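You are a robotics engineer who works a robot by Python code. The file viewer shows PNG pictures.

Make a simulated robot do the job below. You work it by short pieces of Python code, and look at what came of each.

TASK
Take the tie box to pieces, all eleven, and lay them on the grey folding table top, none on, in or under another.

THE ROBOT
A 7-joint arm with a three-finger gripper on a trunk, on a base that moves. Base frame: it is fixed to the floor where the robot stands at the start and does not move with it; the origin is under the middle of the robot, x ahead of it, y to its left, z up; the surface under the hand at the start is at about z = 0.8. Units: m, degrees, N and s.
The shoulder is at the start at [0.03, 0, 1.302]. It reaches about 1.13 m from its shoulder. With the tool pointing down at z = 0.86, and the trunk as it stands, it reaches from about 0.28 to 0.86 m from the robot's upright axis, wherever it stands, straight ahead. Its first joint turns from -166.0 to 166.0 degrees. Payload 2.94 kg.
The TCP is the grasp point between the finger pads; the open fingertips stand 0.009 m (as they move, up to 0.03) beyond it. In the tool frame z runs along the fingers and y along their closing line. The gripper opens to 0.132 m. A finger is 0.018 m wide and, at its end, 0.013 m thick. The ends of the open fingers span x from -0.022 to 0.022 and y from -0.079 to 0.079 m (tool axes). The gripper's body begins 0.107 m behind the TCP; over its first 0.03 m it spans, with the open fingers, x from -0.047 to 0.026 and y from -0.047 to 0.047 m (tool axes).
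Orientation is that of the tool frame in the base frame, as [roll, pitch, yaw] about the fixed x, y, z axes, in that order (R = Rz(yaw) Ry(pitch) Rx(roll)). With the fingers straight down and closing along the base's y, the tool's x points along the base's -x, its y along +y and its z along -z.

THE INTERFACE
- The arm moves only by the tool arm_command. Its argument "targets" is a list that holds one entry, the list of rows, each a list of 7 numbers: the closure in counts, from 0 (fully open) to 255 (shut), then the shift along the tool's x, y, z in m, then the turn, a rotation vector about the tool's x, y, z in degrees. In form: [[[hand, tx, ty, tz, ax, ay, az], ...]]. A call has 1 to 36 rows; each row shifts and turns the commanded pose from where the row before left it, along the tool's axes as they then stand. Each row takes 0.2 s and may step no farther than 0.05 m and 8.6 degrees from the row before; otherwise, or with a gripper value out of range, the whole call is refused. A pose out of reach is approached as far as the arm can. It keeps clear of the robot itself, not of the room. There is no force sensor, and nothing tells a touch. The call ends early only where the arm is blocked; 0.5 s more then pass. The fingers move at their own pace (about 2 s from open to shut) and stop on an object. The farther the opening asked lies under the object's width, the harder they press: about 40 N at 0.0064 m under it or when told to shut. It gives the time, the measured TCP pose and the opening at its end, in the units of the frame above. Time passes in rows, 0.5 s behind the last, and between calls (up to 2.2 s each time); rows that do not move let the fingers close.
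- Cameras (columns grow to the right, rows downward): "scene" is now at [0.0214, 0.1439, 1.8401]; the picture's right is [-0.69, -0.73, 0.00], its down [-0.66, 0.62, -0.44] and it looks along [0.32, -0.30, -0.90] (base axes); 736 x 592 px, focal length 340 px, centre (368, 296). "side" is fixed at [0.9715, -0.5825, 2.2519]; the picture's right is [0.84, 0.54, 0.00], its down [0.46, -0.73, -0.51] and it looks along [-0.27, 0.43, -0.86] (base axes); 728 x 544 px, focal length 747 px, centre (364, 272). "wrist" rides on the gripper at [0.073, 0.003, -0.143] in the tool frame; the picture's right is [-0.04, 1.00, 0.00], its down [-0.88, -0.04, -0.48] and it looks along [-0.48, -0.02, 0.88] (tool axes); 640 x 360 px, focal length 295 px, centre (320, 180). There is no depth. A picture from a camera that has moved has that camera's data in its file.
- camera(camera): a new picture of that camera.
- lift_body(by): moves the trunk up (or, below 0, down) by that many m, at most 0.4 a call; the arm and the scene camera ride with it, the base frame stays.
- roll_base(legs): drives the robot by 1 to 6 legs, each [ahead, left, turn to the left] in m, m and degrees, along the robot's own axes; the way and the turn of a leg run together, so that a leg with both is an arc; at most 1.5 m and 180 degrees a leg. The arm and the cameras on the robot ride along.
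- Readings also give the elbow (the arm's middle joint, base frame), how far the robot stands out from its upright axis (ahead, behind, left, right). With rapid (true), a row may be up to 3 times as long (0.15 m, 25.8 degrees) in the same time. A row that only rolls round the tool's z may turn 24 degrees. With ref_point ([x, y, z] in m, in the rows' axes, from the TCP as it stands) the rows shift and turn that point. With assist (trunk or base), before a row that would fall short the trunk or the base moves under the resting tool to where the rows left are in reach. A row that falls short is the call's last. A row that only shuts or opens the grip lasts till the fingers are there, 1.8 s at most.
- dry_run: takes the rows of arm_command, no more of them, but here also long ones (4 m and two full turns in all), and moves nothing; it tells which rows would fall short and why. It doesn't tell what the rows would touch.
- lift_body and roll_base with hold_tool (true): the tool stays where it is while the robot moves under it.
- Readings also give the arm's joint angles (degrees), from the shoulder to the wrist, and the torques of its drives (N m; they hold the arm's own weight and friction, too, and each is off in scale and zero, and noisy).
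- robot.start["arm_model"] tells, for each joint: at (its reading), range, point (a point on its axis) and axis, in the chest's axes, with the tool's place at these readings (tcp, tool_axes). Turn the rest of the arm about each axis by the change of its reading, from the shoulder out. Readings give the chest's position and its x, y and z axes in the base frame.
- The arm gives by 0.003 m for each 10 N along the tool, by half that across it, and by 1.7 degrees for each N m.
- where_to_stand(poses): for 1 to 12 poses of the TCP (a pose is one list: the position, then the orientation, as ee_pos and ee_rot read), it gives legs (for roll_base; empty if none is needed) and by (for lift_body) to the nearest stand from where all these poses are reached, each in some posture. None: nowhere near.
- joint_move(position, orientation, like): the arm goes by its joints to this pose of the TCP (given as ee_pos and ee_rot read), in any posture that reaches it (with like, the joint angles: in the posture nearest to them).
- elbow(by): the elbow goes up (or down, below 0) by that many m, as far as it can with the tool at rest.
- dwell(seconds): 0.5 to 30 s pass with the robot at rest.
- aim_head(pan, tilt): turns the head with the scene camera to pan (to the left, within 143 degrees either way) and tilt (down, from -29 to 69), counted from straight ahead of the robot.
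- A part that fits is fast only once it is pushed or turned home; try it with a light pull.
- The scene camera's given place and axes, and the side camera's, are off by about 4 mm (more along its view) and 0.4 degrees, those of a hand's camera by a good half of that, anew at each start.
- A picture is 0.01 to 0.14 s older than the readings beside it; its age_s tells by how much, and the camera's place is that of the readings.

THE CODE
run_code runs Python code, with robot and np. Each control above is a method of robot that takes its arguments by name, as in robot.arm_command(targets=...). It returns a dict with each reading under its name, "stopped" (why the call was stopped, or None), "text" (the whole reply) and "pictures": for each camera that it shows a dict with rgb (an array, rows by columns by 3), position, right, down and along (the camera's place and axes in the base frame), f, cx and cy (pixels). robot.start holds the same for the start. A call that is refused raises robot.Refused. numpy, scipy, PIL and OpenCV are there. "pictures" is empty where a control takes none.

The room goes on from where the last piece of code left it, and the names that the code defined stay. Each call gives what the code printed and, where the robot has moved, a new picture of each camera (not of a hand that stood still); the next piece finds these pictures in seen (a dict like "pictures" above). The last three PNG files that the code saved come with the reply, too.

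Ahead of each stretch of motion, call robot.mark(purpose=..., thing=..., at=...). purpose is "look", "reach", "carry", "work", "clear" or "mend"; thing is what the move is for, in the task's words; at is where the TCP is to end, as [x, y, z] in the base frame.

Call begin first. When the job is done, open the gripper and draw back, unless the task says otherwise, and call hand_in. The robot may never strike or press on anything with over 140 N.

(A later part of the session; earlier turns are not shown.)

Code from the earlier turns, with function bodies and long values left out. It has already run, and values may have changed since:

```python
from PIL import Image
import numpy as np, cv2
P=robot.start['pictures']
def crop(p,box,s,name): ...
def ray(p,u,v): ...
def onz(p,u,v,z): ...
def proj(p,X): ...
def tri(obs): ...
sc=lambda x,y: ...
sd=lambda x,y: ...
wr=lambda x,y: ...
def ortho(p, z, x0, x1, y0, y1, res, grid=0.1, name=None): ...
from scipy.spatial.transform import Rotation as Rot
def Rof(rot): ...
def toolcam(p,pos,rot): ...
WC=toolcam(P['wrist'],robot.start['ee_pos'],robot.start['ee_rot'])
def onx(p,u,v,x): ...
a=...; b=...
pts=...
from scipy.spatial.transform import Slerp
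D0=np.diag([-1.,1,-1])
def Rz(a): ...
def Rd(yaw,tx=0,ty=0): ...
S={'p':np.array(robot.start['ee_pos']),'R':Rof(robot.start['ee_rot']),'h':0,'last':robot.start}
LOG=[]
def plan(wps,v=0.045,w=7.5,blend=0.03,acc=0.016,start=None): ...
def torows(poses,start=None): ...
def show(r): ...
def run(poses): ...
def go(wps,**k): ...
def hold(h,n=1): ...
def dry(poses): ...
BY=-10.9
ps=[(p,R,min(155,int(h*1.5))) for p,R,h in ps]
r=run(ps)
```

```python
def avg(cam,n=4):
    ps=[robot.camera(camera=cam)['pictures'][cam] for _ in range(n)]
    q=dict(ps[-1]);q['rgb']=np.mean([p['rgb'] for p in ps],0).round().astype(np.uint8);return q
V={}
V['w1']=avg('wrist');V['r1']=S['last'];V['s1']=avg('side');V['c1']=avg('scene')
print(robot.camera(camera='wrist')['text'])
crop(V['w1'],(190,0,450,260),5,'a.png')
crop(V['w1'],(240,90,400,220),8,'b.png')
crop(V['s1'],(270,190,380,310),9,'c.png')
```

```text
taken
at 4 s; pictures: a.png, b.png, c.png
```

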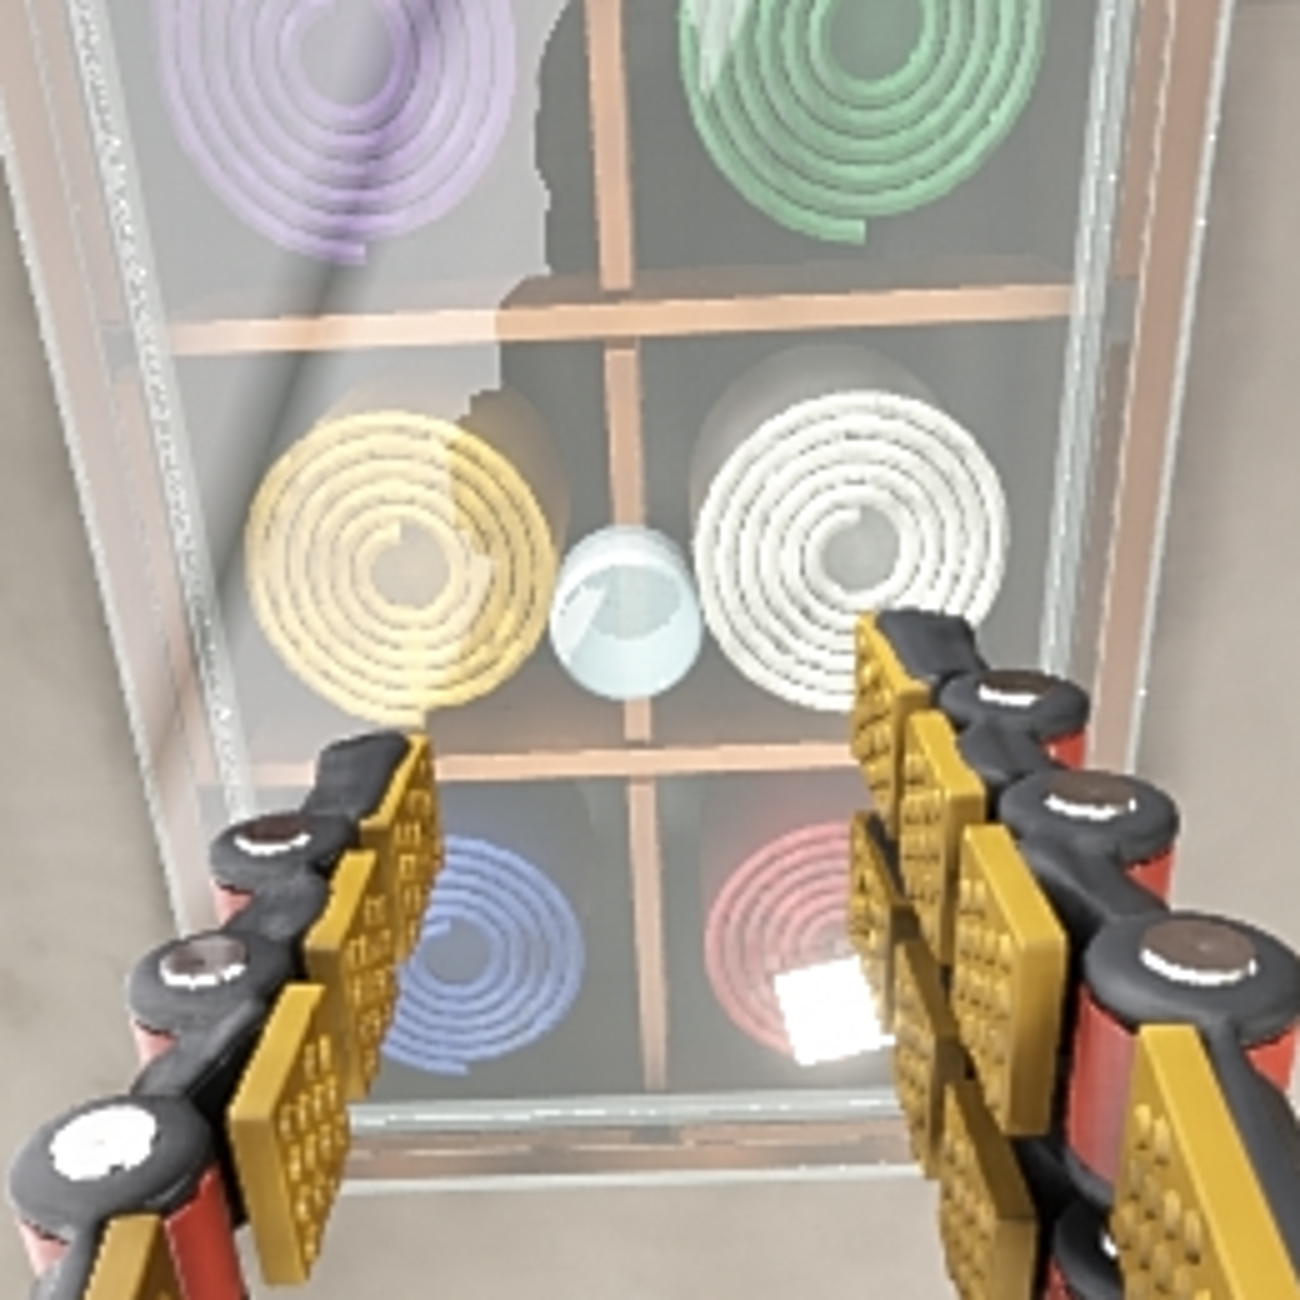

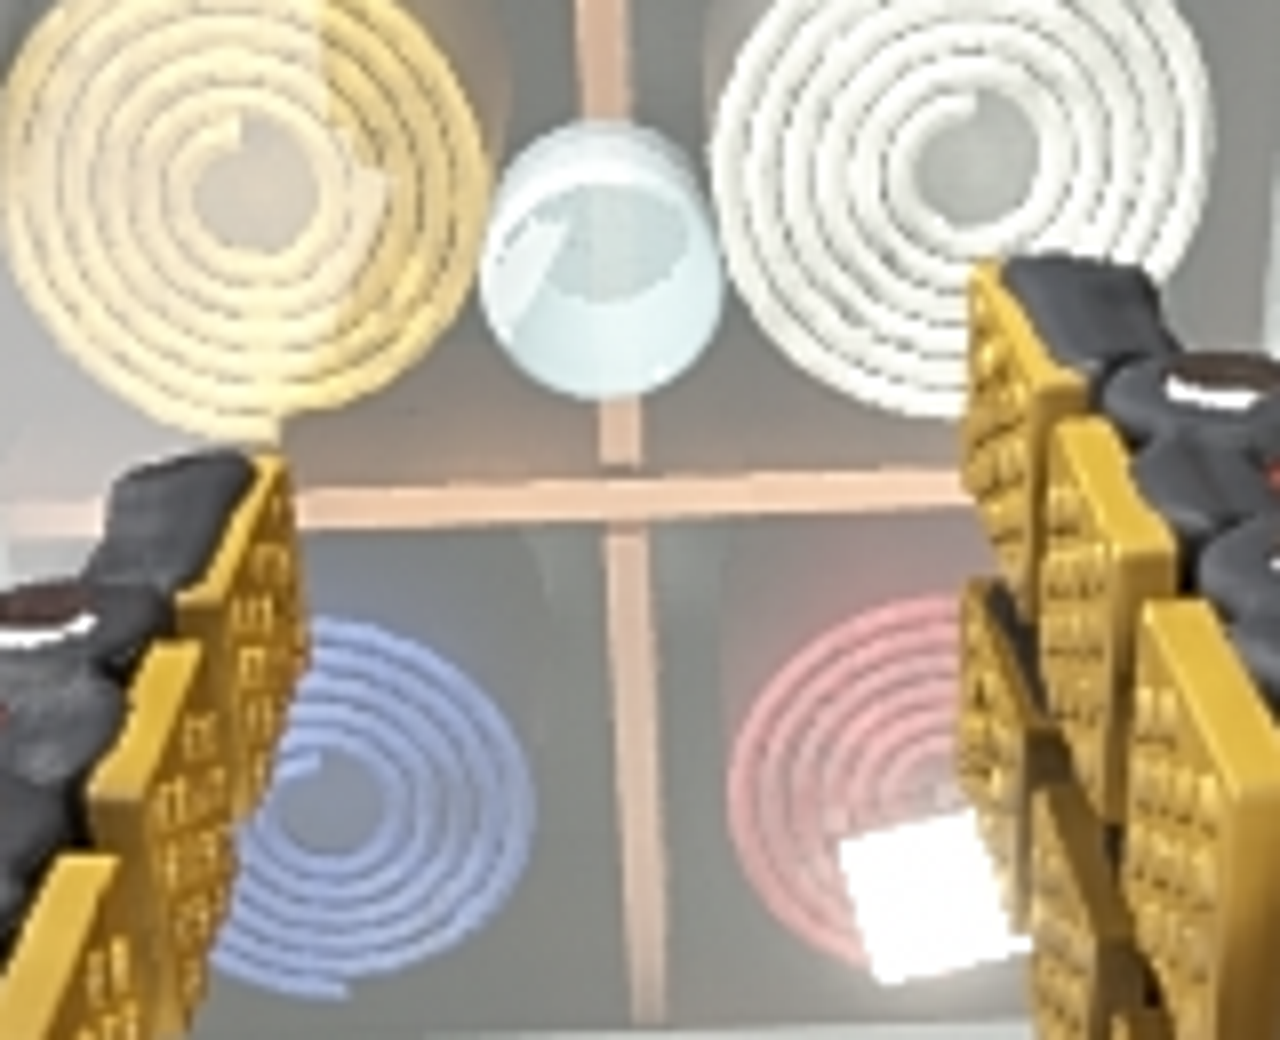

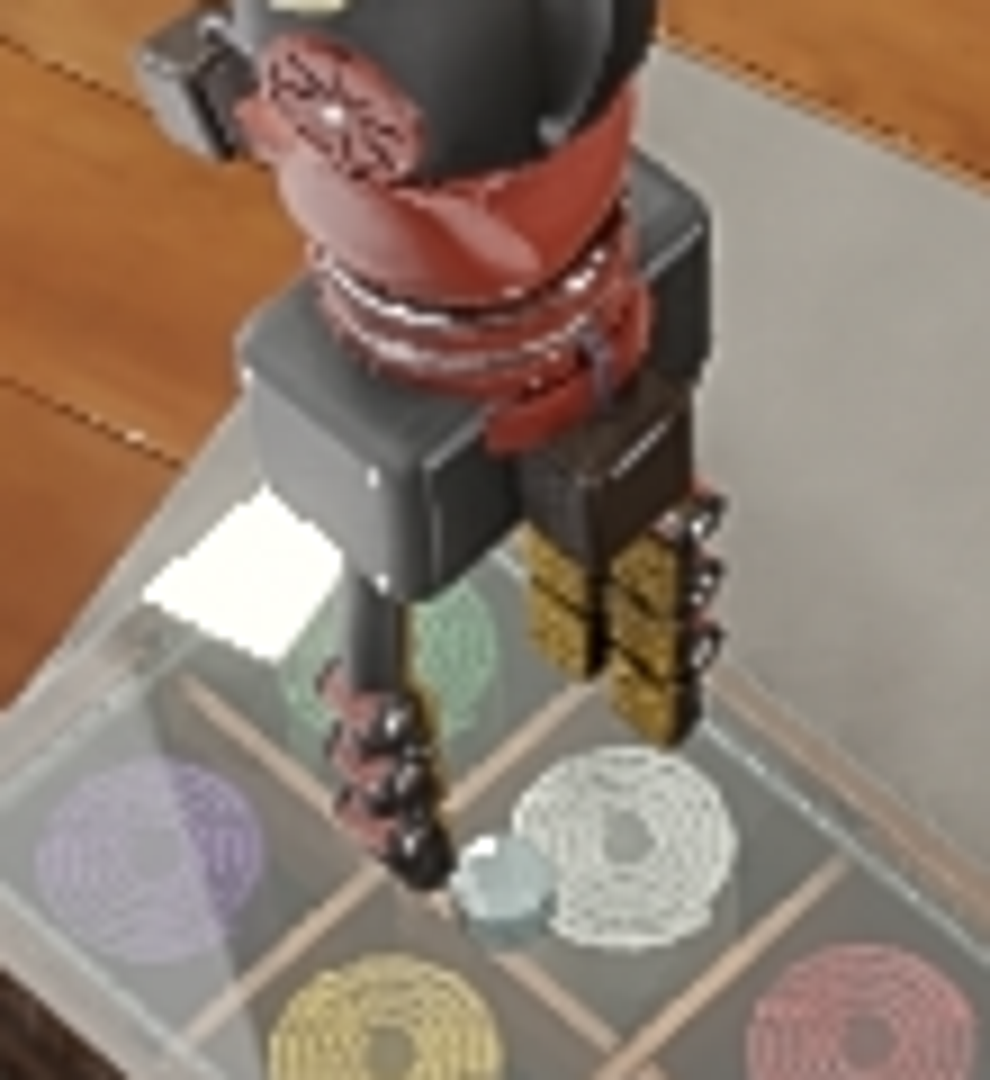

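```python
w1=lambda x,y:(V['w1'],190+x/5,y/5)
w1b=lambda x,y:(V['w1'],240+x/8,90+y/8)
WC1=toolcam(V['w1'],V['r1']['ee_pos'],V['r1']['ee_rot'])
print({k:v for k,v in WC1.items() if k!='rgb'})
def ony(p,u,v,y):
    o,d=ray(p,u,v); return o+d*(y-o[1])/d[1]
for n,(a,b),x in [('f1 tip near',(970,264),.022),('f1 tip far',(963,500),.004),('f2 near',(966,580),-.004),('f2 far',(957,765),-.022),('th near',(284,457),.009),('th far',(312,640),-.009),('f1 back',(1150,268),.021),('th back',(112,480),.008)]:
    print(n,onx(WC1,240+a/8,90+b/8,x),ony(WC1,240+a/8,90+b/8,0.02575*np.sign(a-600)))
pts={'knob':[w1b(601,287),sd(514,404),wr(580,592),sc(472,464)],
'purple':[w1(346,50),sd(280,390),wr(518,295),sc(673,613)],
'yellow':[w1(409,570),sd(438,522),wr(375,526),sc(578,455)],
'blue':[w1(453,958),sd(599,660),sc(487,303)],
'white':[w1(860,553),sd(596,378),sc(398,549)],
'green':[w1(868,25),sd(440,252),sc(490,715)],
'div cross near':[w1(620,318),sd(441,391),wr(540,430),sc(541,584)],
'div cross far':[w1(639,760),sd(598,526),wr(405,638),sc(446,424)],
}
for k,o in pts.items():
    print(k,*tri(o))
    if len(o)==4: print('    w+w',*tri([o[0],o[2]]))
for n,(a,b),z in [('yl',(246,565),.861),('yr',(558,565),.861),('wl',(696,553),.861),('wr',(1008,553),.861),('divL',(606,400),.857),('divR',(636,400),.857),('knobL',(550,620),.897),('knobR',(703,620),.897),('wallR',(1110,320),.868),('outR',(1190,320),.872),('outL',(40,340),.872)]:
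    print(n,onz(*w1(a,b),z))
s1=lambda x,y:(V['s1'],270+x/9,190+y/9)
R1=Rof(V['r1']['ee_rot']);p1=np.array(V['r1']['ee_pos'])
for z in(.02,.025,.03): print(z,(proj(V['s1'],p1+R1@[-.022,.02575,z])-[270,190])*9,(proj(V['s1'],p1+R1@[-.009,-.03875,z])-[270,190])*9)
```

```text
{'position': array([ 0.0729,  0.0019, -0.1438]), 'right': array([-0.0417,  0.9991, -0.0008]), 'down': array([-0.8787, -0.037 , -0.4761]), 'along': array([-0.4756, -0.0191,  0.8794]), 'f': 294.7, 'cx': 320.0, 'cy': 180.0, 'age_s': 0.133}
f1 tip near [0.022  0.0228 0.015 ] [0.0148 0.0257 0.0374]
f1 tip far [0.004  0.0228 0.0156] [-0.0057  0.0257  0.038 ]
f2 near [-0.004   0.0236  0.0188] [-0.0115  0.0257  0.0348]
f2 far [-0.022   0.0237  0.0221] [-0.0308  0.0257  0.0375]
th near [ 0.009  -0.0267  0.0168] [ 0.0111 -0.0257  0.0116]
th far [-0.009  -0.0273  0.023 ] [-0.0046 -0.0257  0.014 ]
f1 back [0.021  0.0354 0.0156] [ 0.036   0.0257 -0.0304]
th back [ 0.008  -0.0393  0.0161] [ 0.0294 -0.0257 -0.0366]
knob [0.4983 0.0176 0.8978] [array([3.4, 0.2]), array([ 0.6, -1.2]), array([-1.9,  1.5]), array([ 1.6, -0.1])]
    w+w [0.4955 0.0156 0.9011] [array([-0. , -1.3]), array([-0.2,  0.7])]
purple [ 0.4125 -0.0057  0.8621] [array([3.4, 1.7]), array([ 0.9, -1.4]), array([-1.1,  1.4]), array([ 2. , -0.2])]
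    w+w [ 0.4106 -0.0074  0.8644] [array([-0. , -0.7]), array([-0.2,  0.3])]
yellow [ 0.4901 -0.0205  0.8616] [array([3.2, 0. ]), array([ 0.7, -0.9]), array([-0.6,  2. ]), array([1.9, 0. ])]
    w+w [ 0.4876 -0.0225  0.8637] [array([-0.1, -1.5]), array([-0.3,  0.9])]
blue [ 0.5687 -0.0361  0.864 ] [array([2.9, 1.1]), array([ 1. , -0.7]), array([ 1.7, -0.2])]
white [0.5064 0.0566 0.863 ] [array([2.2, 1.8]), array([ 1. , -0.6]), array([1.6, 0. ])]
green [0.4284 0.0715 0.861 ] [array([3.1, 3.1]), array([ 0.8, -0.8]), array([ 1.8, -0.1])]
div cross near [0.4591 0.025  0.8572] [array([2.6, 1. ]), array([ 0.3, -0.8]), array([-1. ,  1.7]), array([1.5, 0.2])]
    w+w [0.4569 0.0233 0.8591] [array([ 0., -1.]), array([-0.3,  0.5])]
div cross far [0.5372 0.0096 0.8579] [array([2.6, 0.8]), array([ 0.7, -0.8]), array([-0.8,  2.2]), array([1.9, 0.5])]
    w+w [0.5338 0.0079 0.8598] [array([-0.1, -1.2]), array([-0.1,  0.8])]
yl [ 0.482  -0.0514  0.861 ]
yr [0.4948 0.0026 0.861 ]
wl [0.4983 0.0269 0.861 ]
wr [0.511  0.0806 0.861 ]
divL [0.4701 0.0175 0.857 ]
divR [0.4713 0.0225 0.857 ]
knobL [0.4936 0.0039 0.897 ]
knobR [0.499  0.0271 0.897 ]
wallR [0.475  0.0997 0.868 ]
outR [0.4771 0.1109 0.872 ]
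outL [ 0.4381 -0.0665  0.872 ]
0.02 [656.1335 719.478 ] [410.3706 866.4487]
0.025 [656.5953 730.9195] [411.5472 877.6167]
0.03 [657.0546 742.296 ] [412.717  888.7204]
at 4 s; pictures: none, as the robot has not moved
```

```python
def cnt(w): return int(round(np.clip((0.1315-w)/0.1315*255,0,255)))
K=np.array([0.4975,0.0175,0.907])
robot.mark(purpose='reach',thing='lid of the tie box',at=list(K))
ps=plan([(K,Rd(BY),cnt(0.040))],v=0.03)
ps+= [(K,Rd(BY),cnt(0.016))]*2
r=run(ps)
V['w2']=robot.camera(camera='wrist')['pictures']['wrist'];V['r2']=r
if 0.017<r['grip_width']<0.03:
    robot.mark(purpose='carry',thing='lid of the tie box',at=[0.52,-0.245,0.845])
    r=go([(K+[0,0,0.035],None,None)],v=0.015,acc=0.008)
Image.fromarray(V['w2']['rgb']).resize((1280,720),Image.BICUBIC).save('a.png')
```

```text
t 6.4 pos [0.4975, 0.0181, 0.9074] err mm [0.  0.6 0.4] rot err [-0.1  0.  -0.2] h 224 w 0.0234 stopped None
    q [-2.2, 21.6, 44.4, 97.2, -0.6, 16.5, 13.9] tau [-1.13, -29.65, -17.88, -6.12, -0.21, -0.1, 0.28]
t 7.7 pos [0.4985, 0.0176, 0.9409] err mm [ 1.   0.1 -1.1] rot err [-0.  -0.1 -0.1] h 224 w 0.0234 stopped None
    q [-2.0, 17.8, 43.0, 99.5, 0.2, 19.3, 12.9] tau [-0.69, -28.88, -18.56, -6.26, -0.05, 0.23, 0.26]
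at 8 s; pictures: scene, wrist, side, a.png
```

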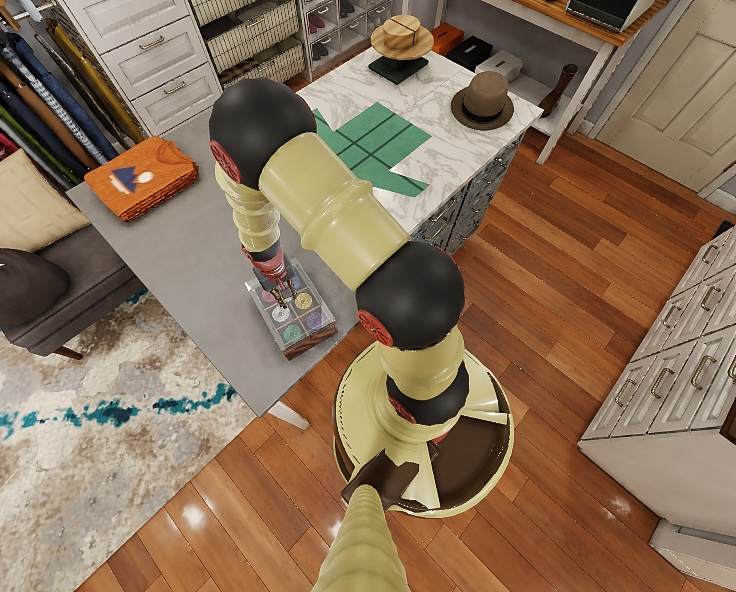

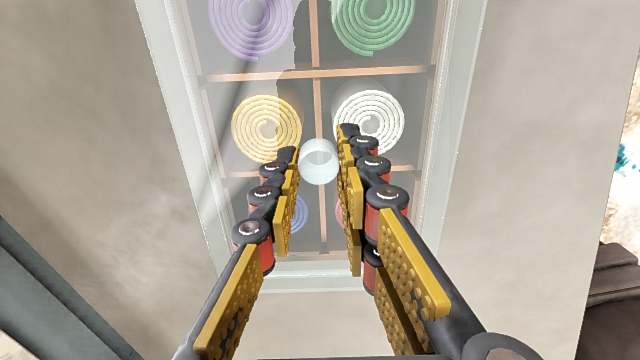

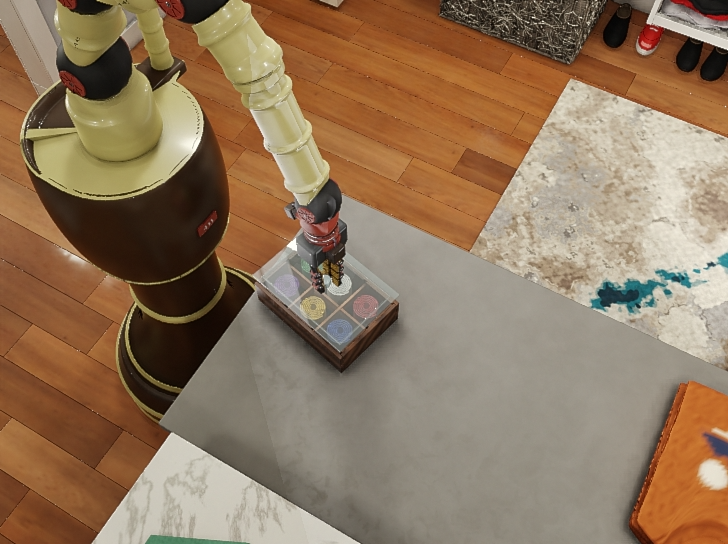

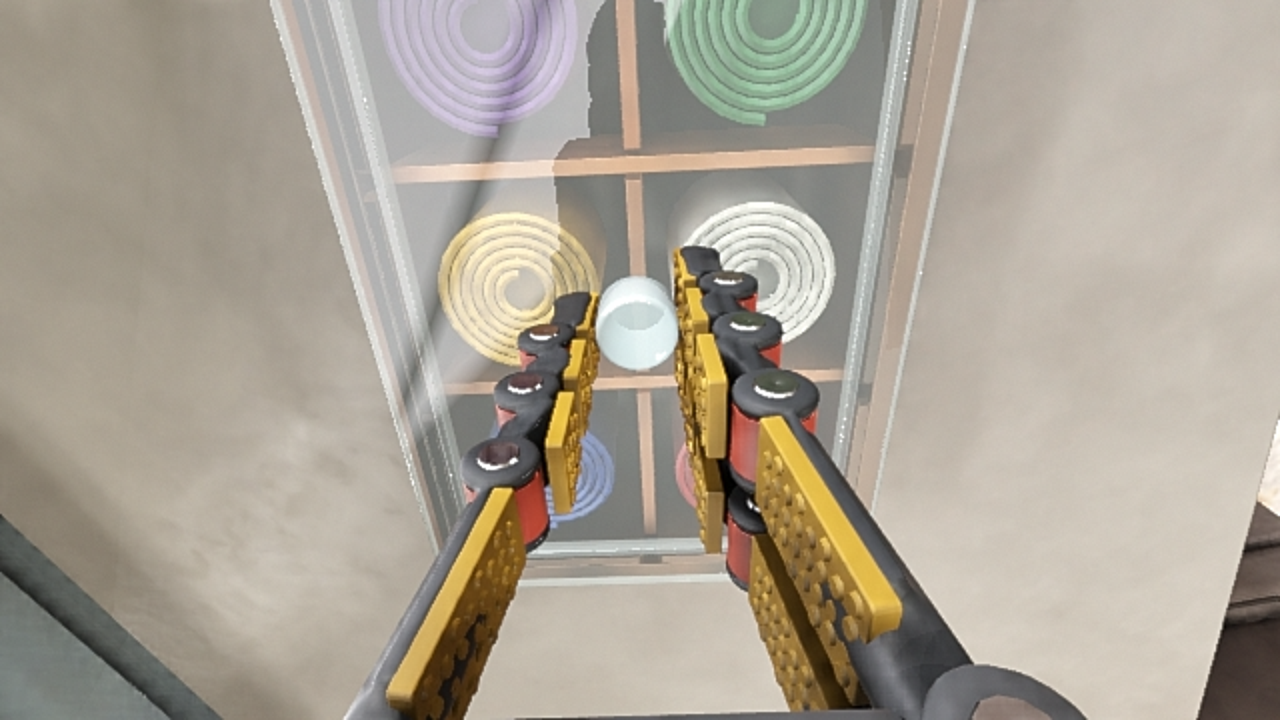

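```python
V['w3']=avg('wrist');V['r3']=S['last'];V['s3']=avg('side',6)
crop(V['s3'],(245,220,410,385),7,'a.png')
crop(V['w3'],(130,0,500,310),3,'b.png')
crop(V['w2'],(230,200,460,310),6,'c.png')
```

```text
at 8 s; pictures: a.png, b.png, c.png
```

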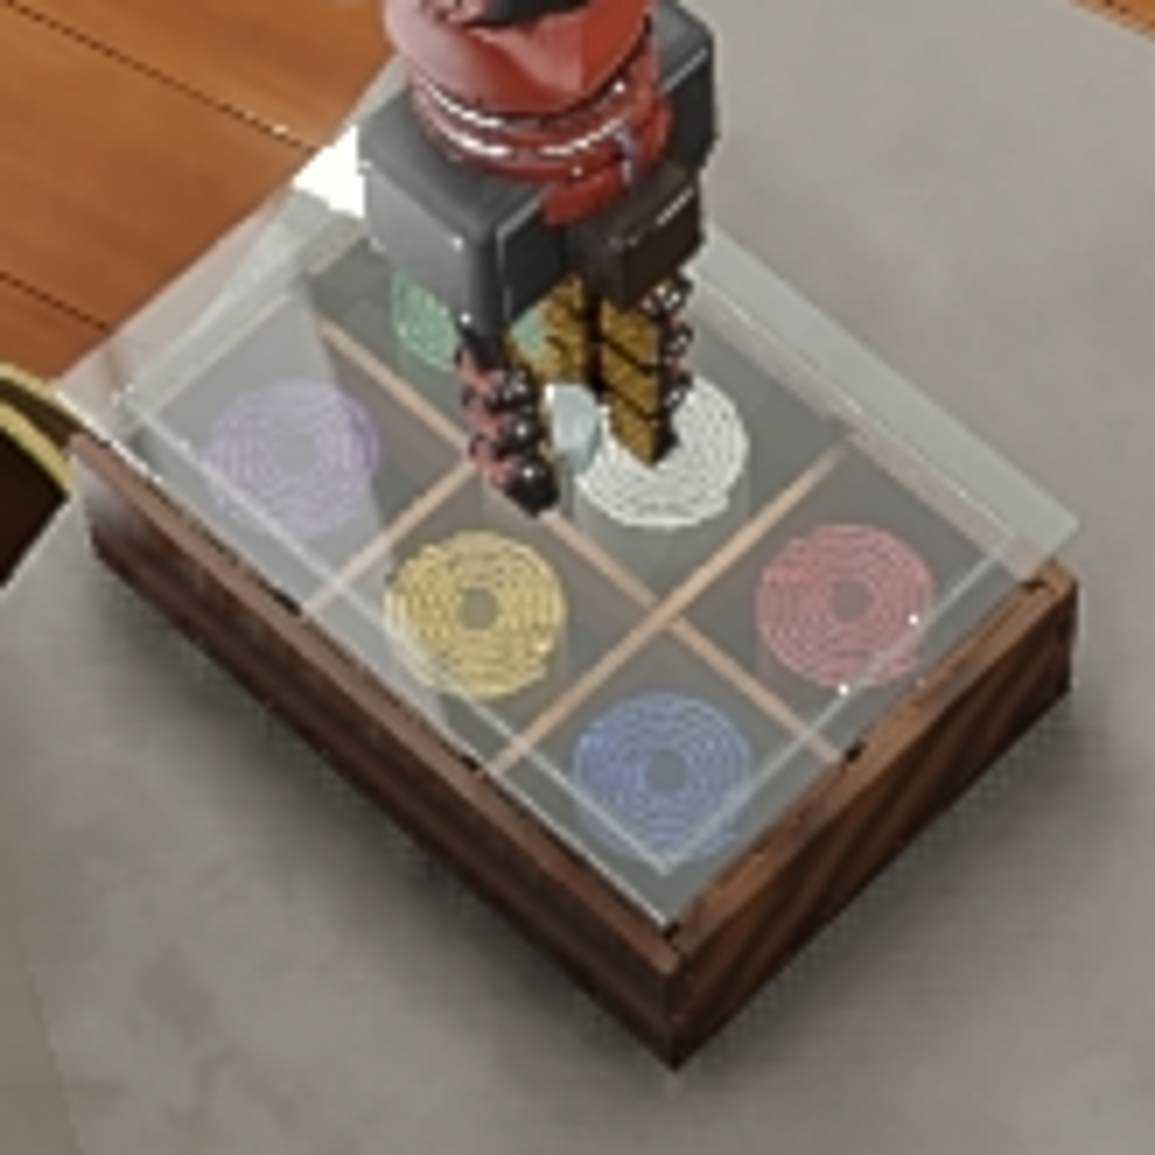

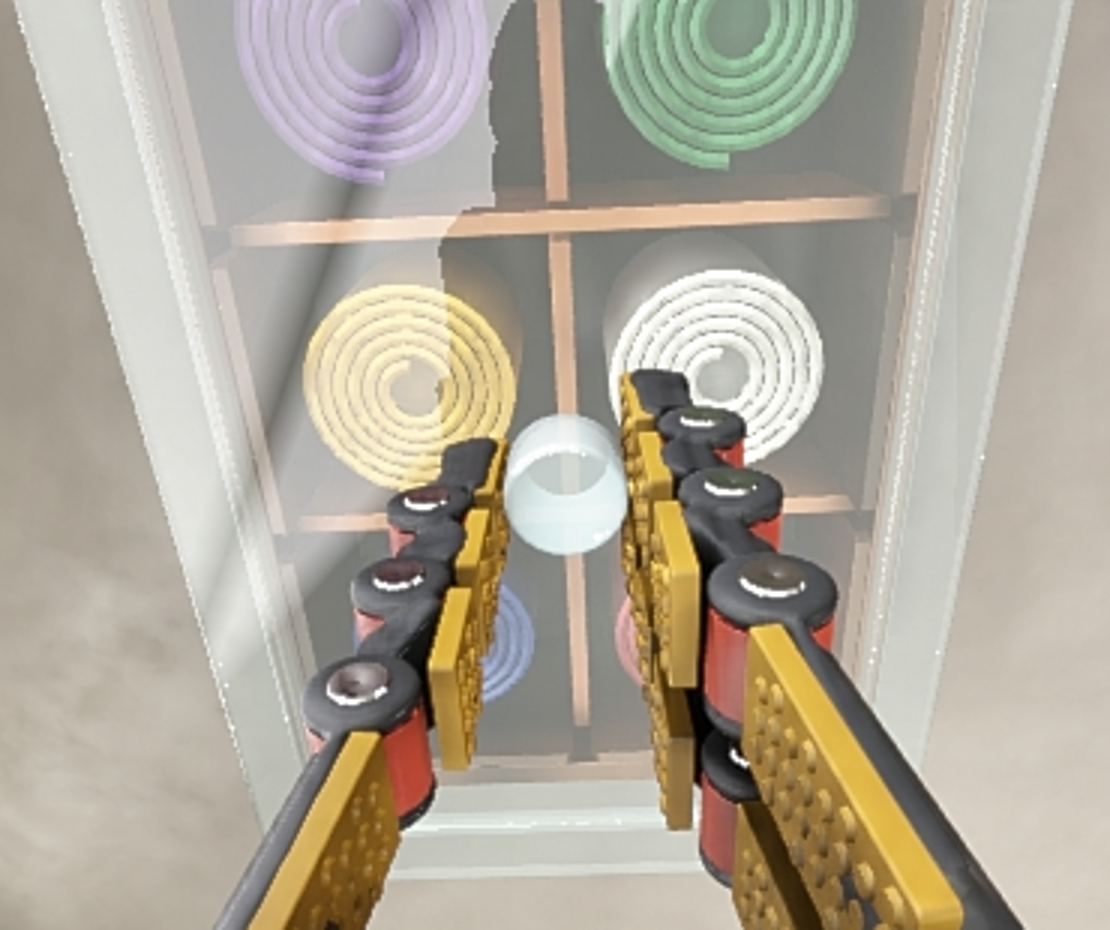

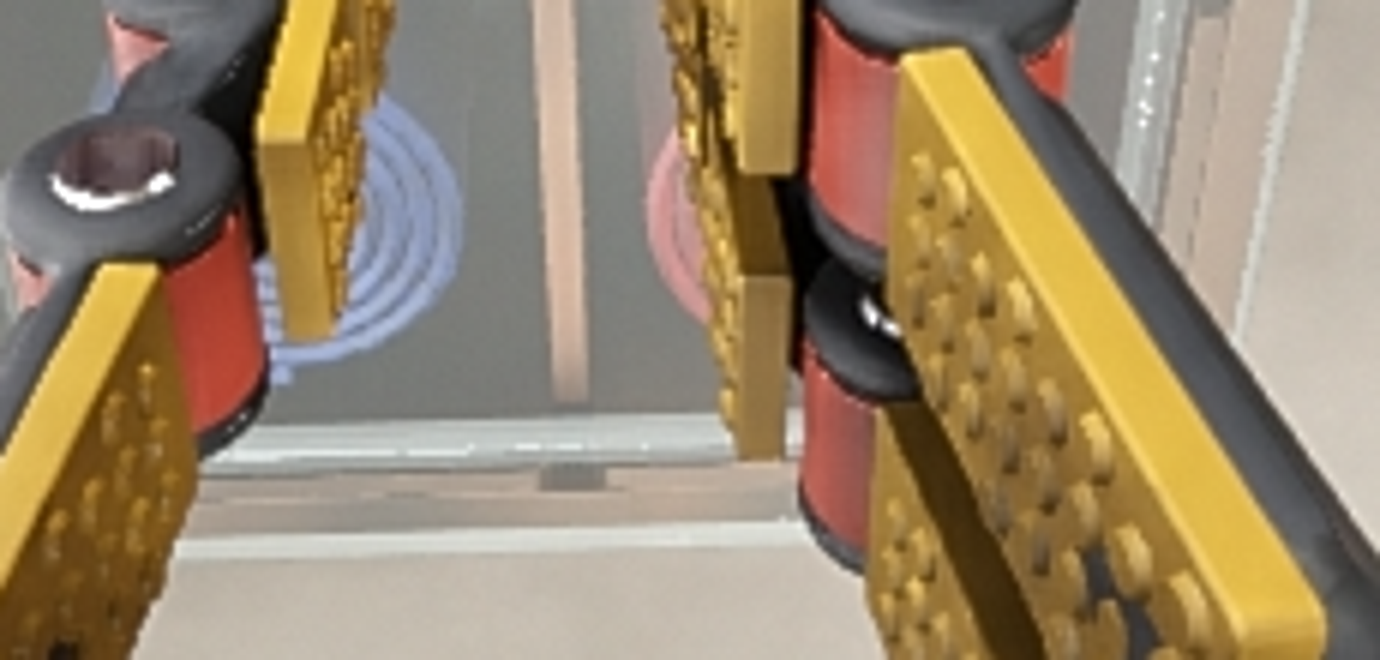

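```python
L=np.array([0.52,-0.245,0.844])
robot.mark(purpose='carry',thing='lid of the tie box',at=list(L))
ps=plan([([L[0],L[1],0.945],Rd(2.8),None),(L+[0,0,0.015],None,None,0.025),(L,None,None,0.006)],v=0.04,acc=0.012)
r=run(ps)
V['w4']=avg('wrist');V['r4']=r
```

```text
t 11.9 pos [0.5221, -0.246, 0.8469] err mm [ 2.1 -1.   2.9] rot err [-0.4 -0.1 -0.3] h 224 w 0.0234 stopped None
    q [26.6, 36.4, 41.0, 82.1, -0.7, 20.1, -28.4] tau [-1.02, -37.17, -19.08, -6.38, -0.09, 0.31, 0.24]
at 12 s; pictures: scene, wrist, side
```

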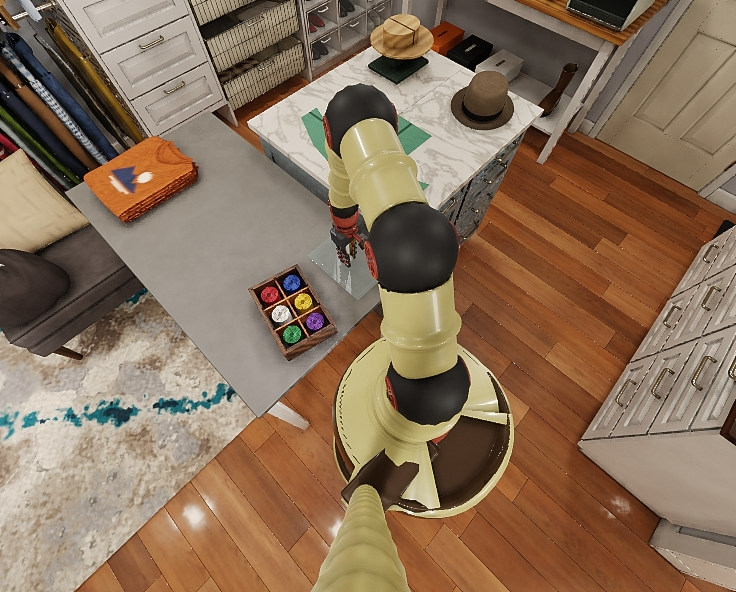

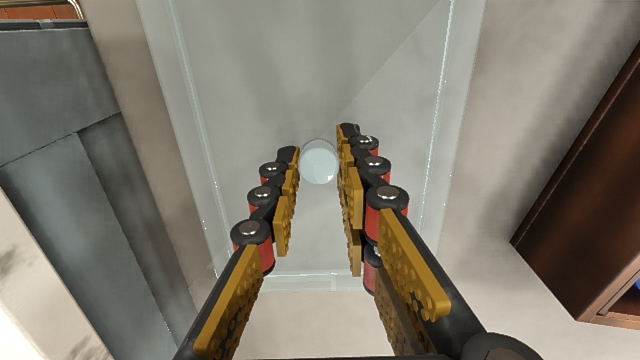

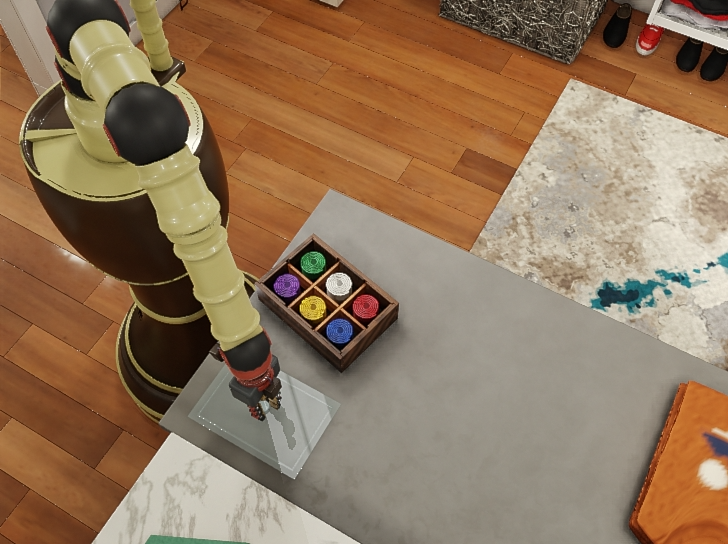

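```python
V['s4']=avg('side',8);V['c4']=avg('scene',8)
crop(V['s4'],(250,225,405,380),8,'a.png')
crop(V['c4'],(240,258,345,365),11,'b.png')
crop(V['w4'],(480,20,640,360),4,'c.png')
```

```text
at 12 s; pictures: a.png, b.png, c.png
```

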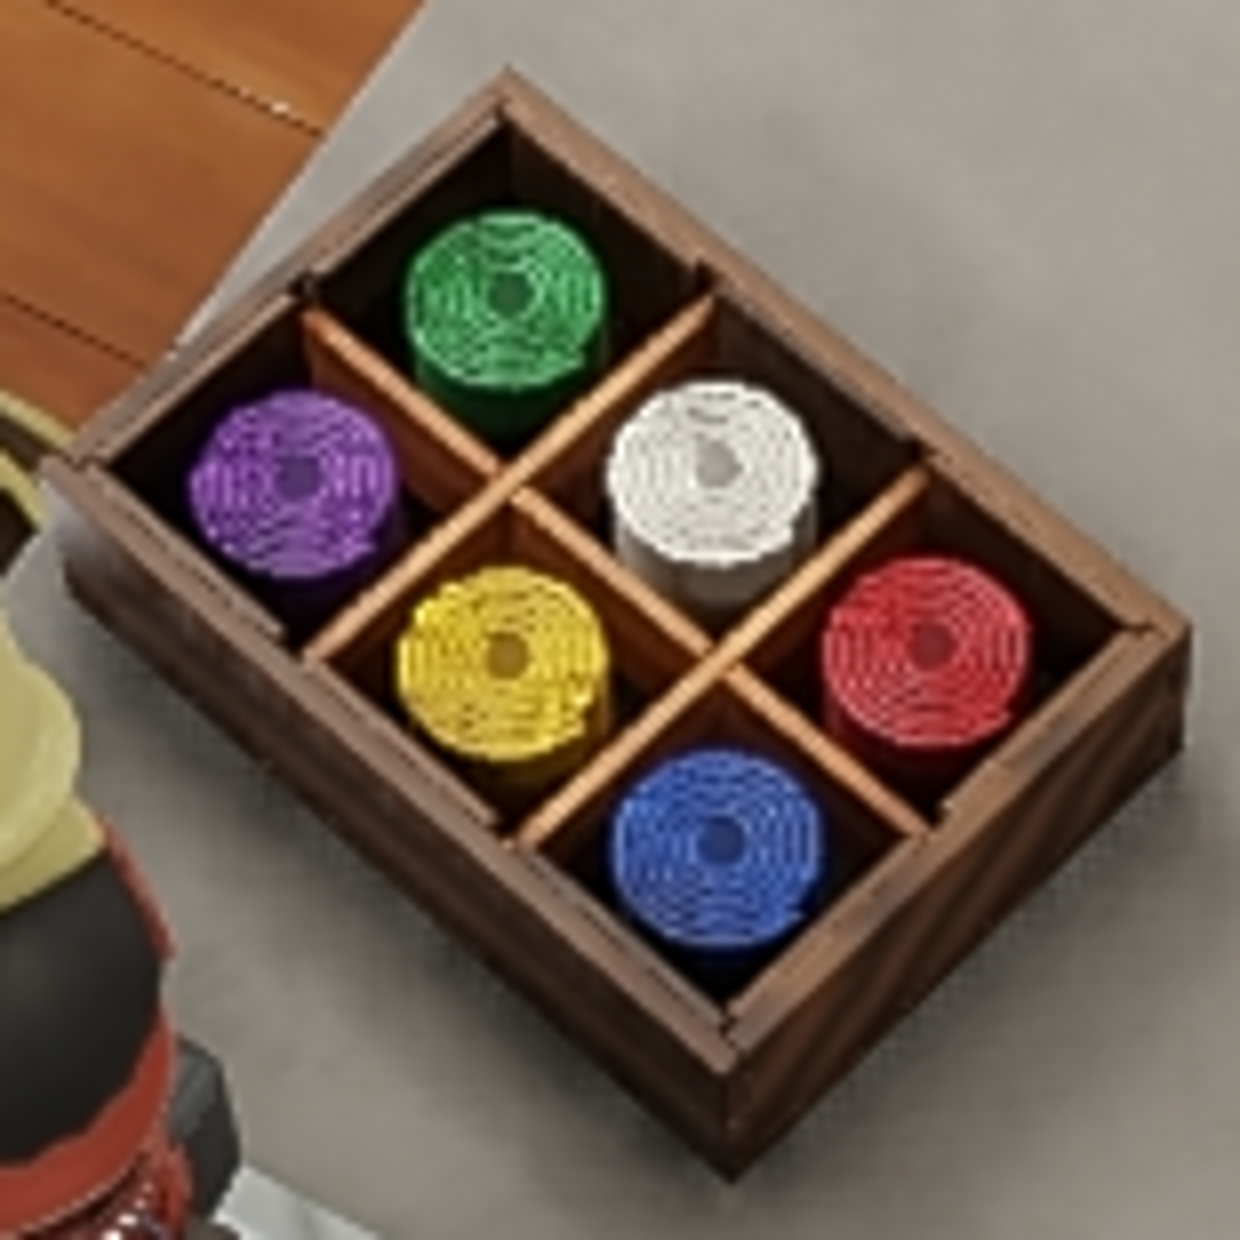

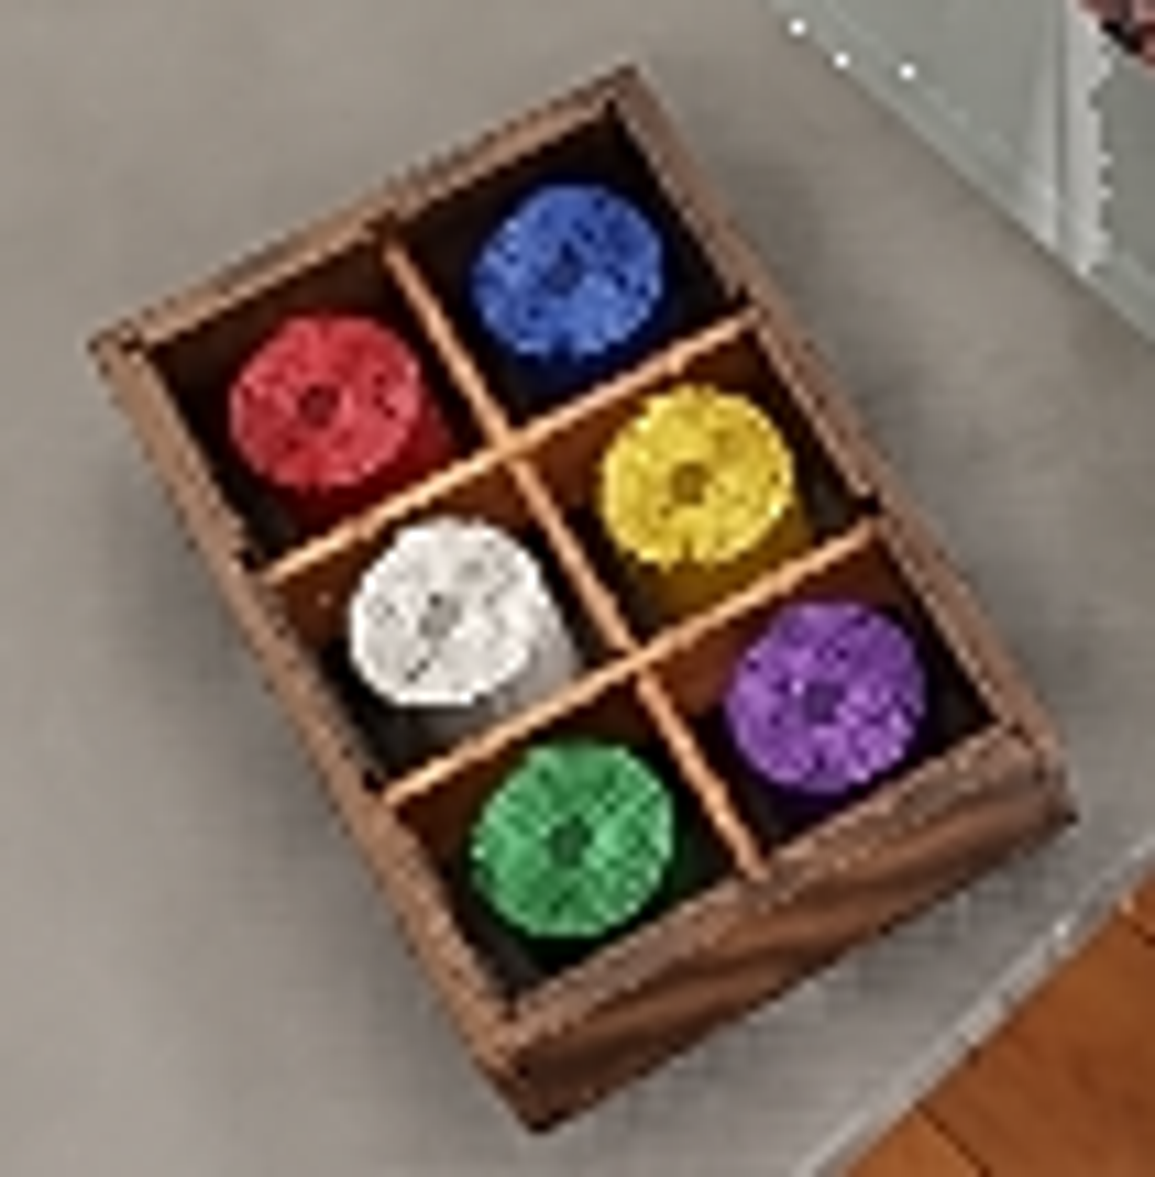

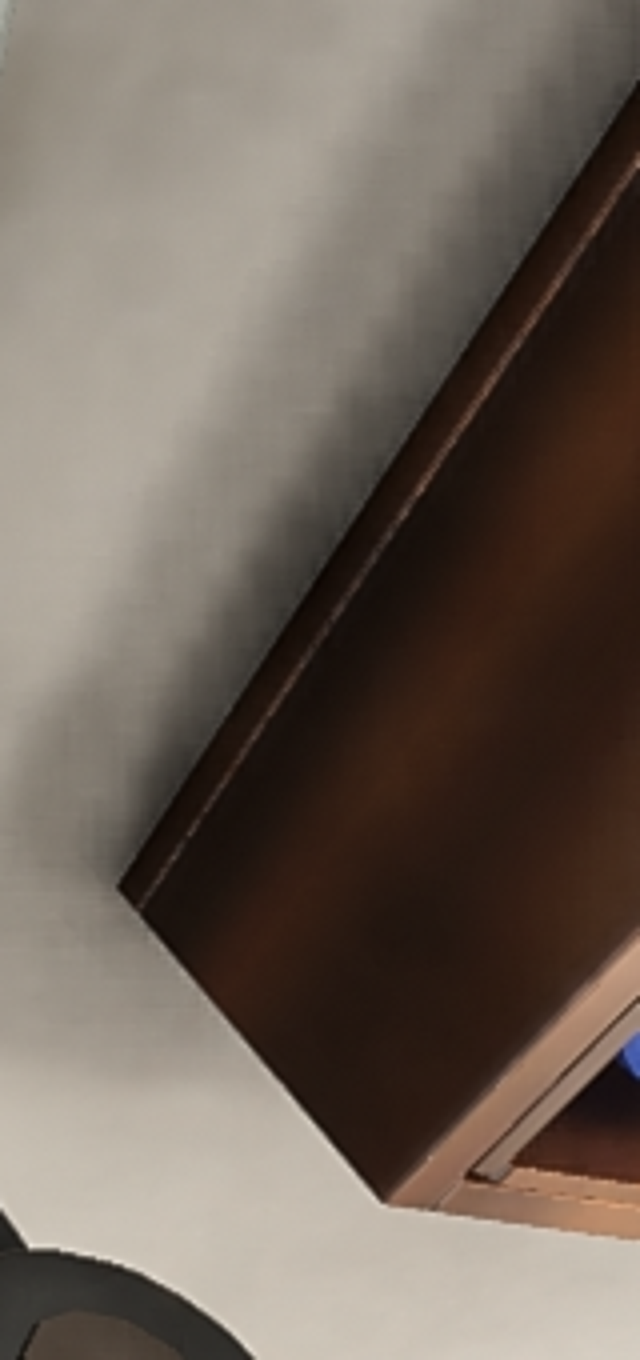

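```python
V['w0']=P['wrist'];V['r0']=robot.start
def crops(items,name,s):
    ims=[np.array(Image.fromarray(p['rgb']).crop(b).resize(((b[2]-b[0])*s,(b[3]-b[1])*s),Image.BICUBIC)) for p,b in items]
    H=max(i.shape[0] for i in ims)
    Image.fromarray(np.hstack([np.pad(i,((0,H-i.shape[0]),(0,0),(0,0))) for i in ims])).save(name)
crop(V['w4'],(225,115,415,285),7,'a.png')
crop(V['w0'],(425,120,635,300),6,'b.png')
crop(V['w0'],(30,155,215,310),7,'c.png')
```

```text
at 12 s; pictures: a.png, b.png, c.png
```

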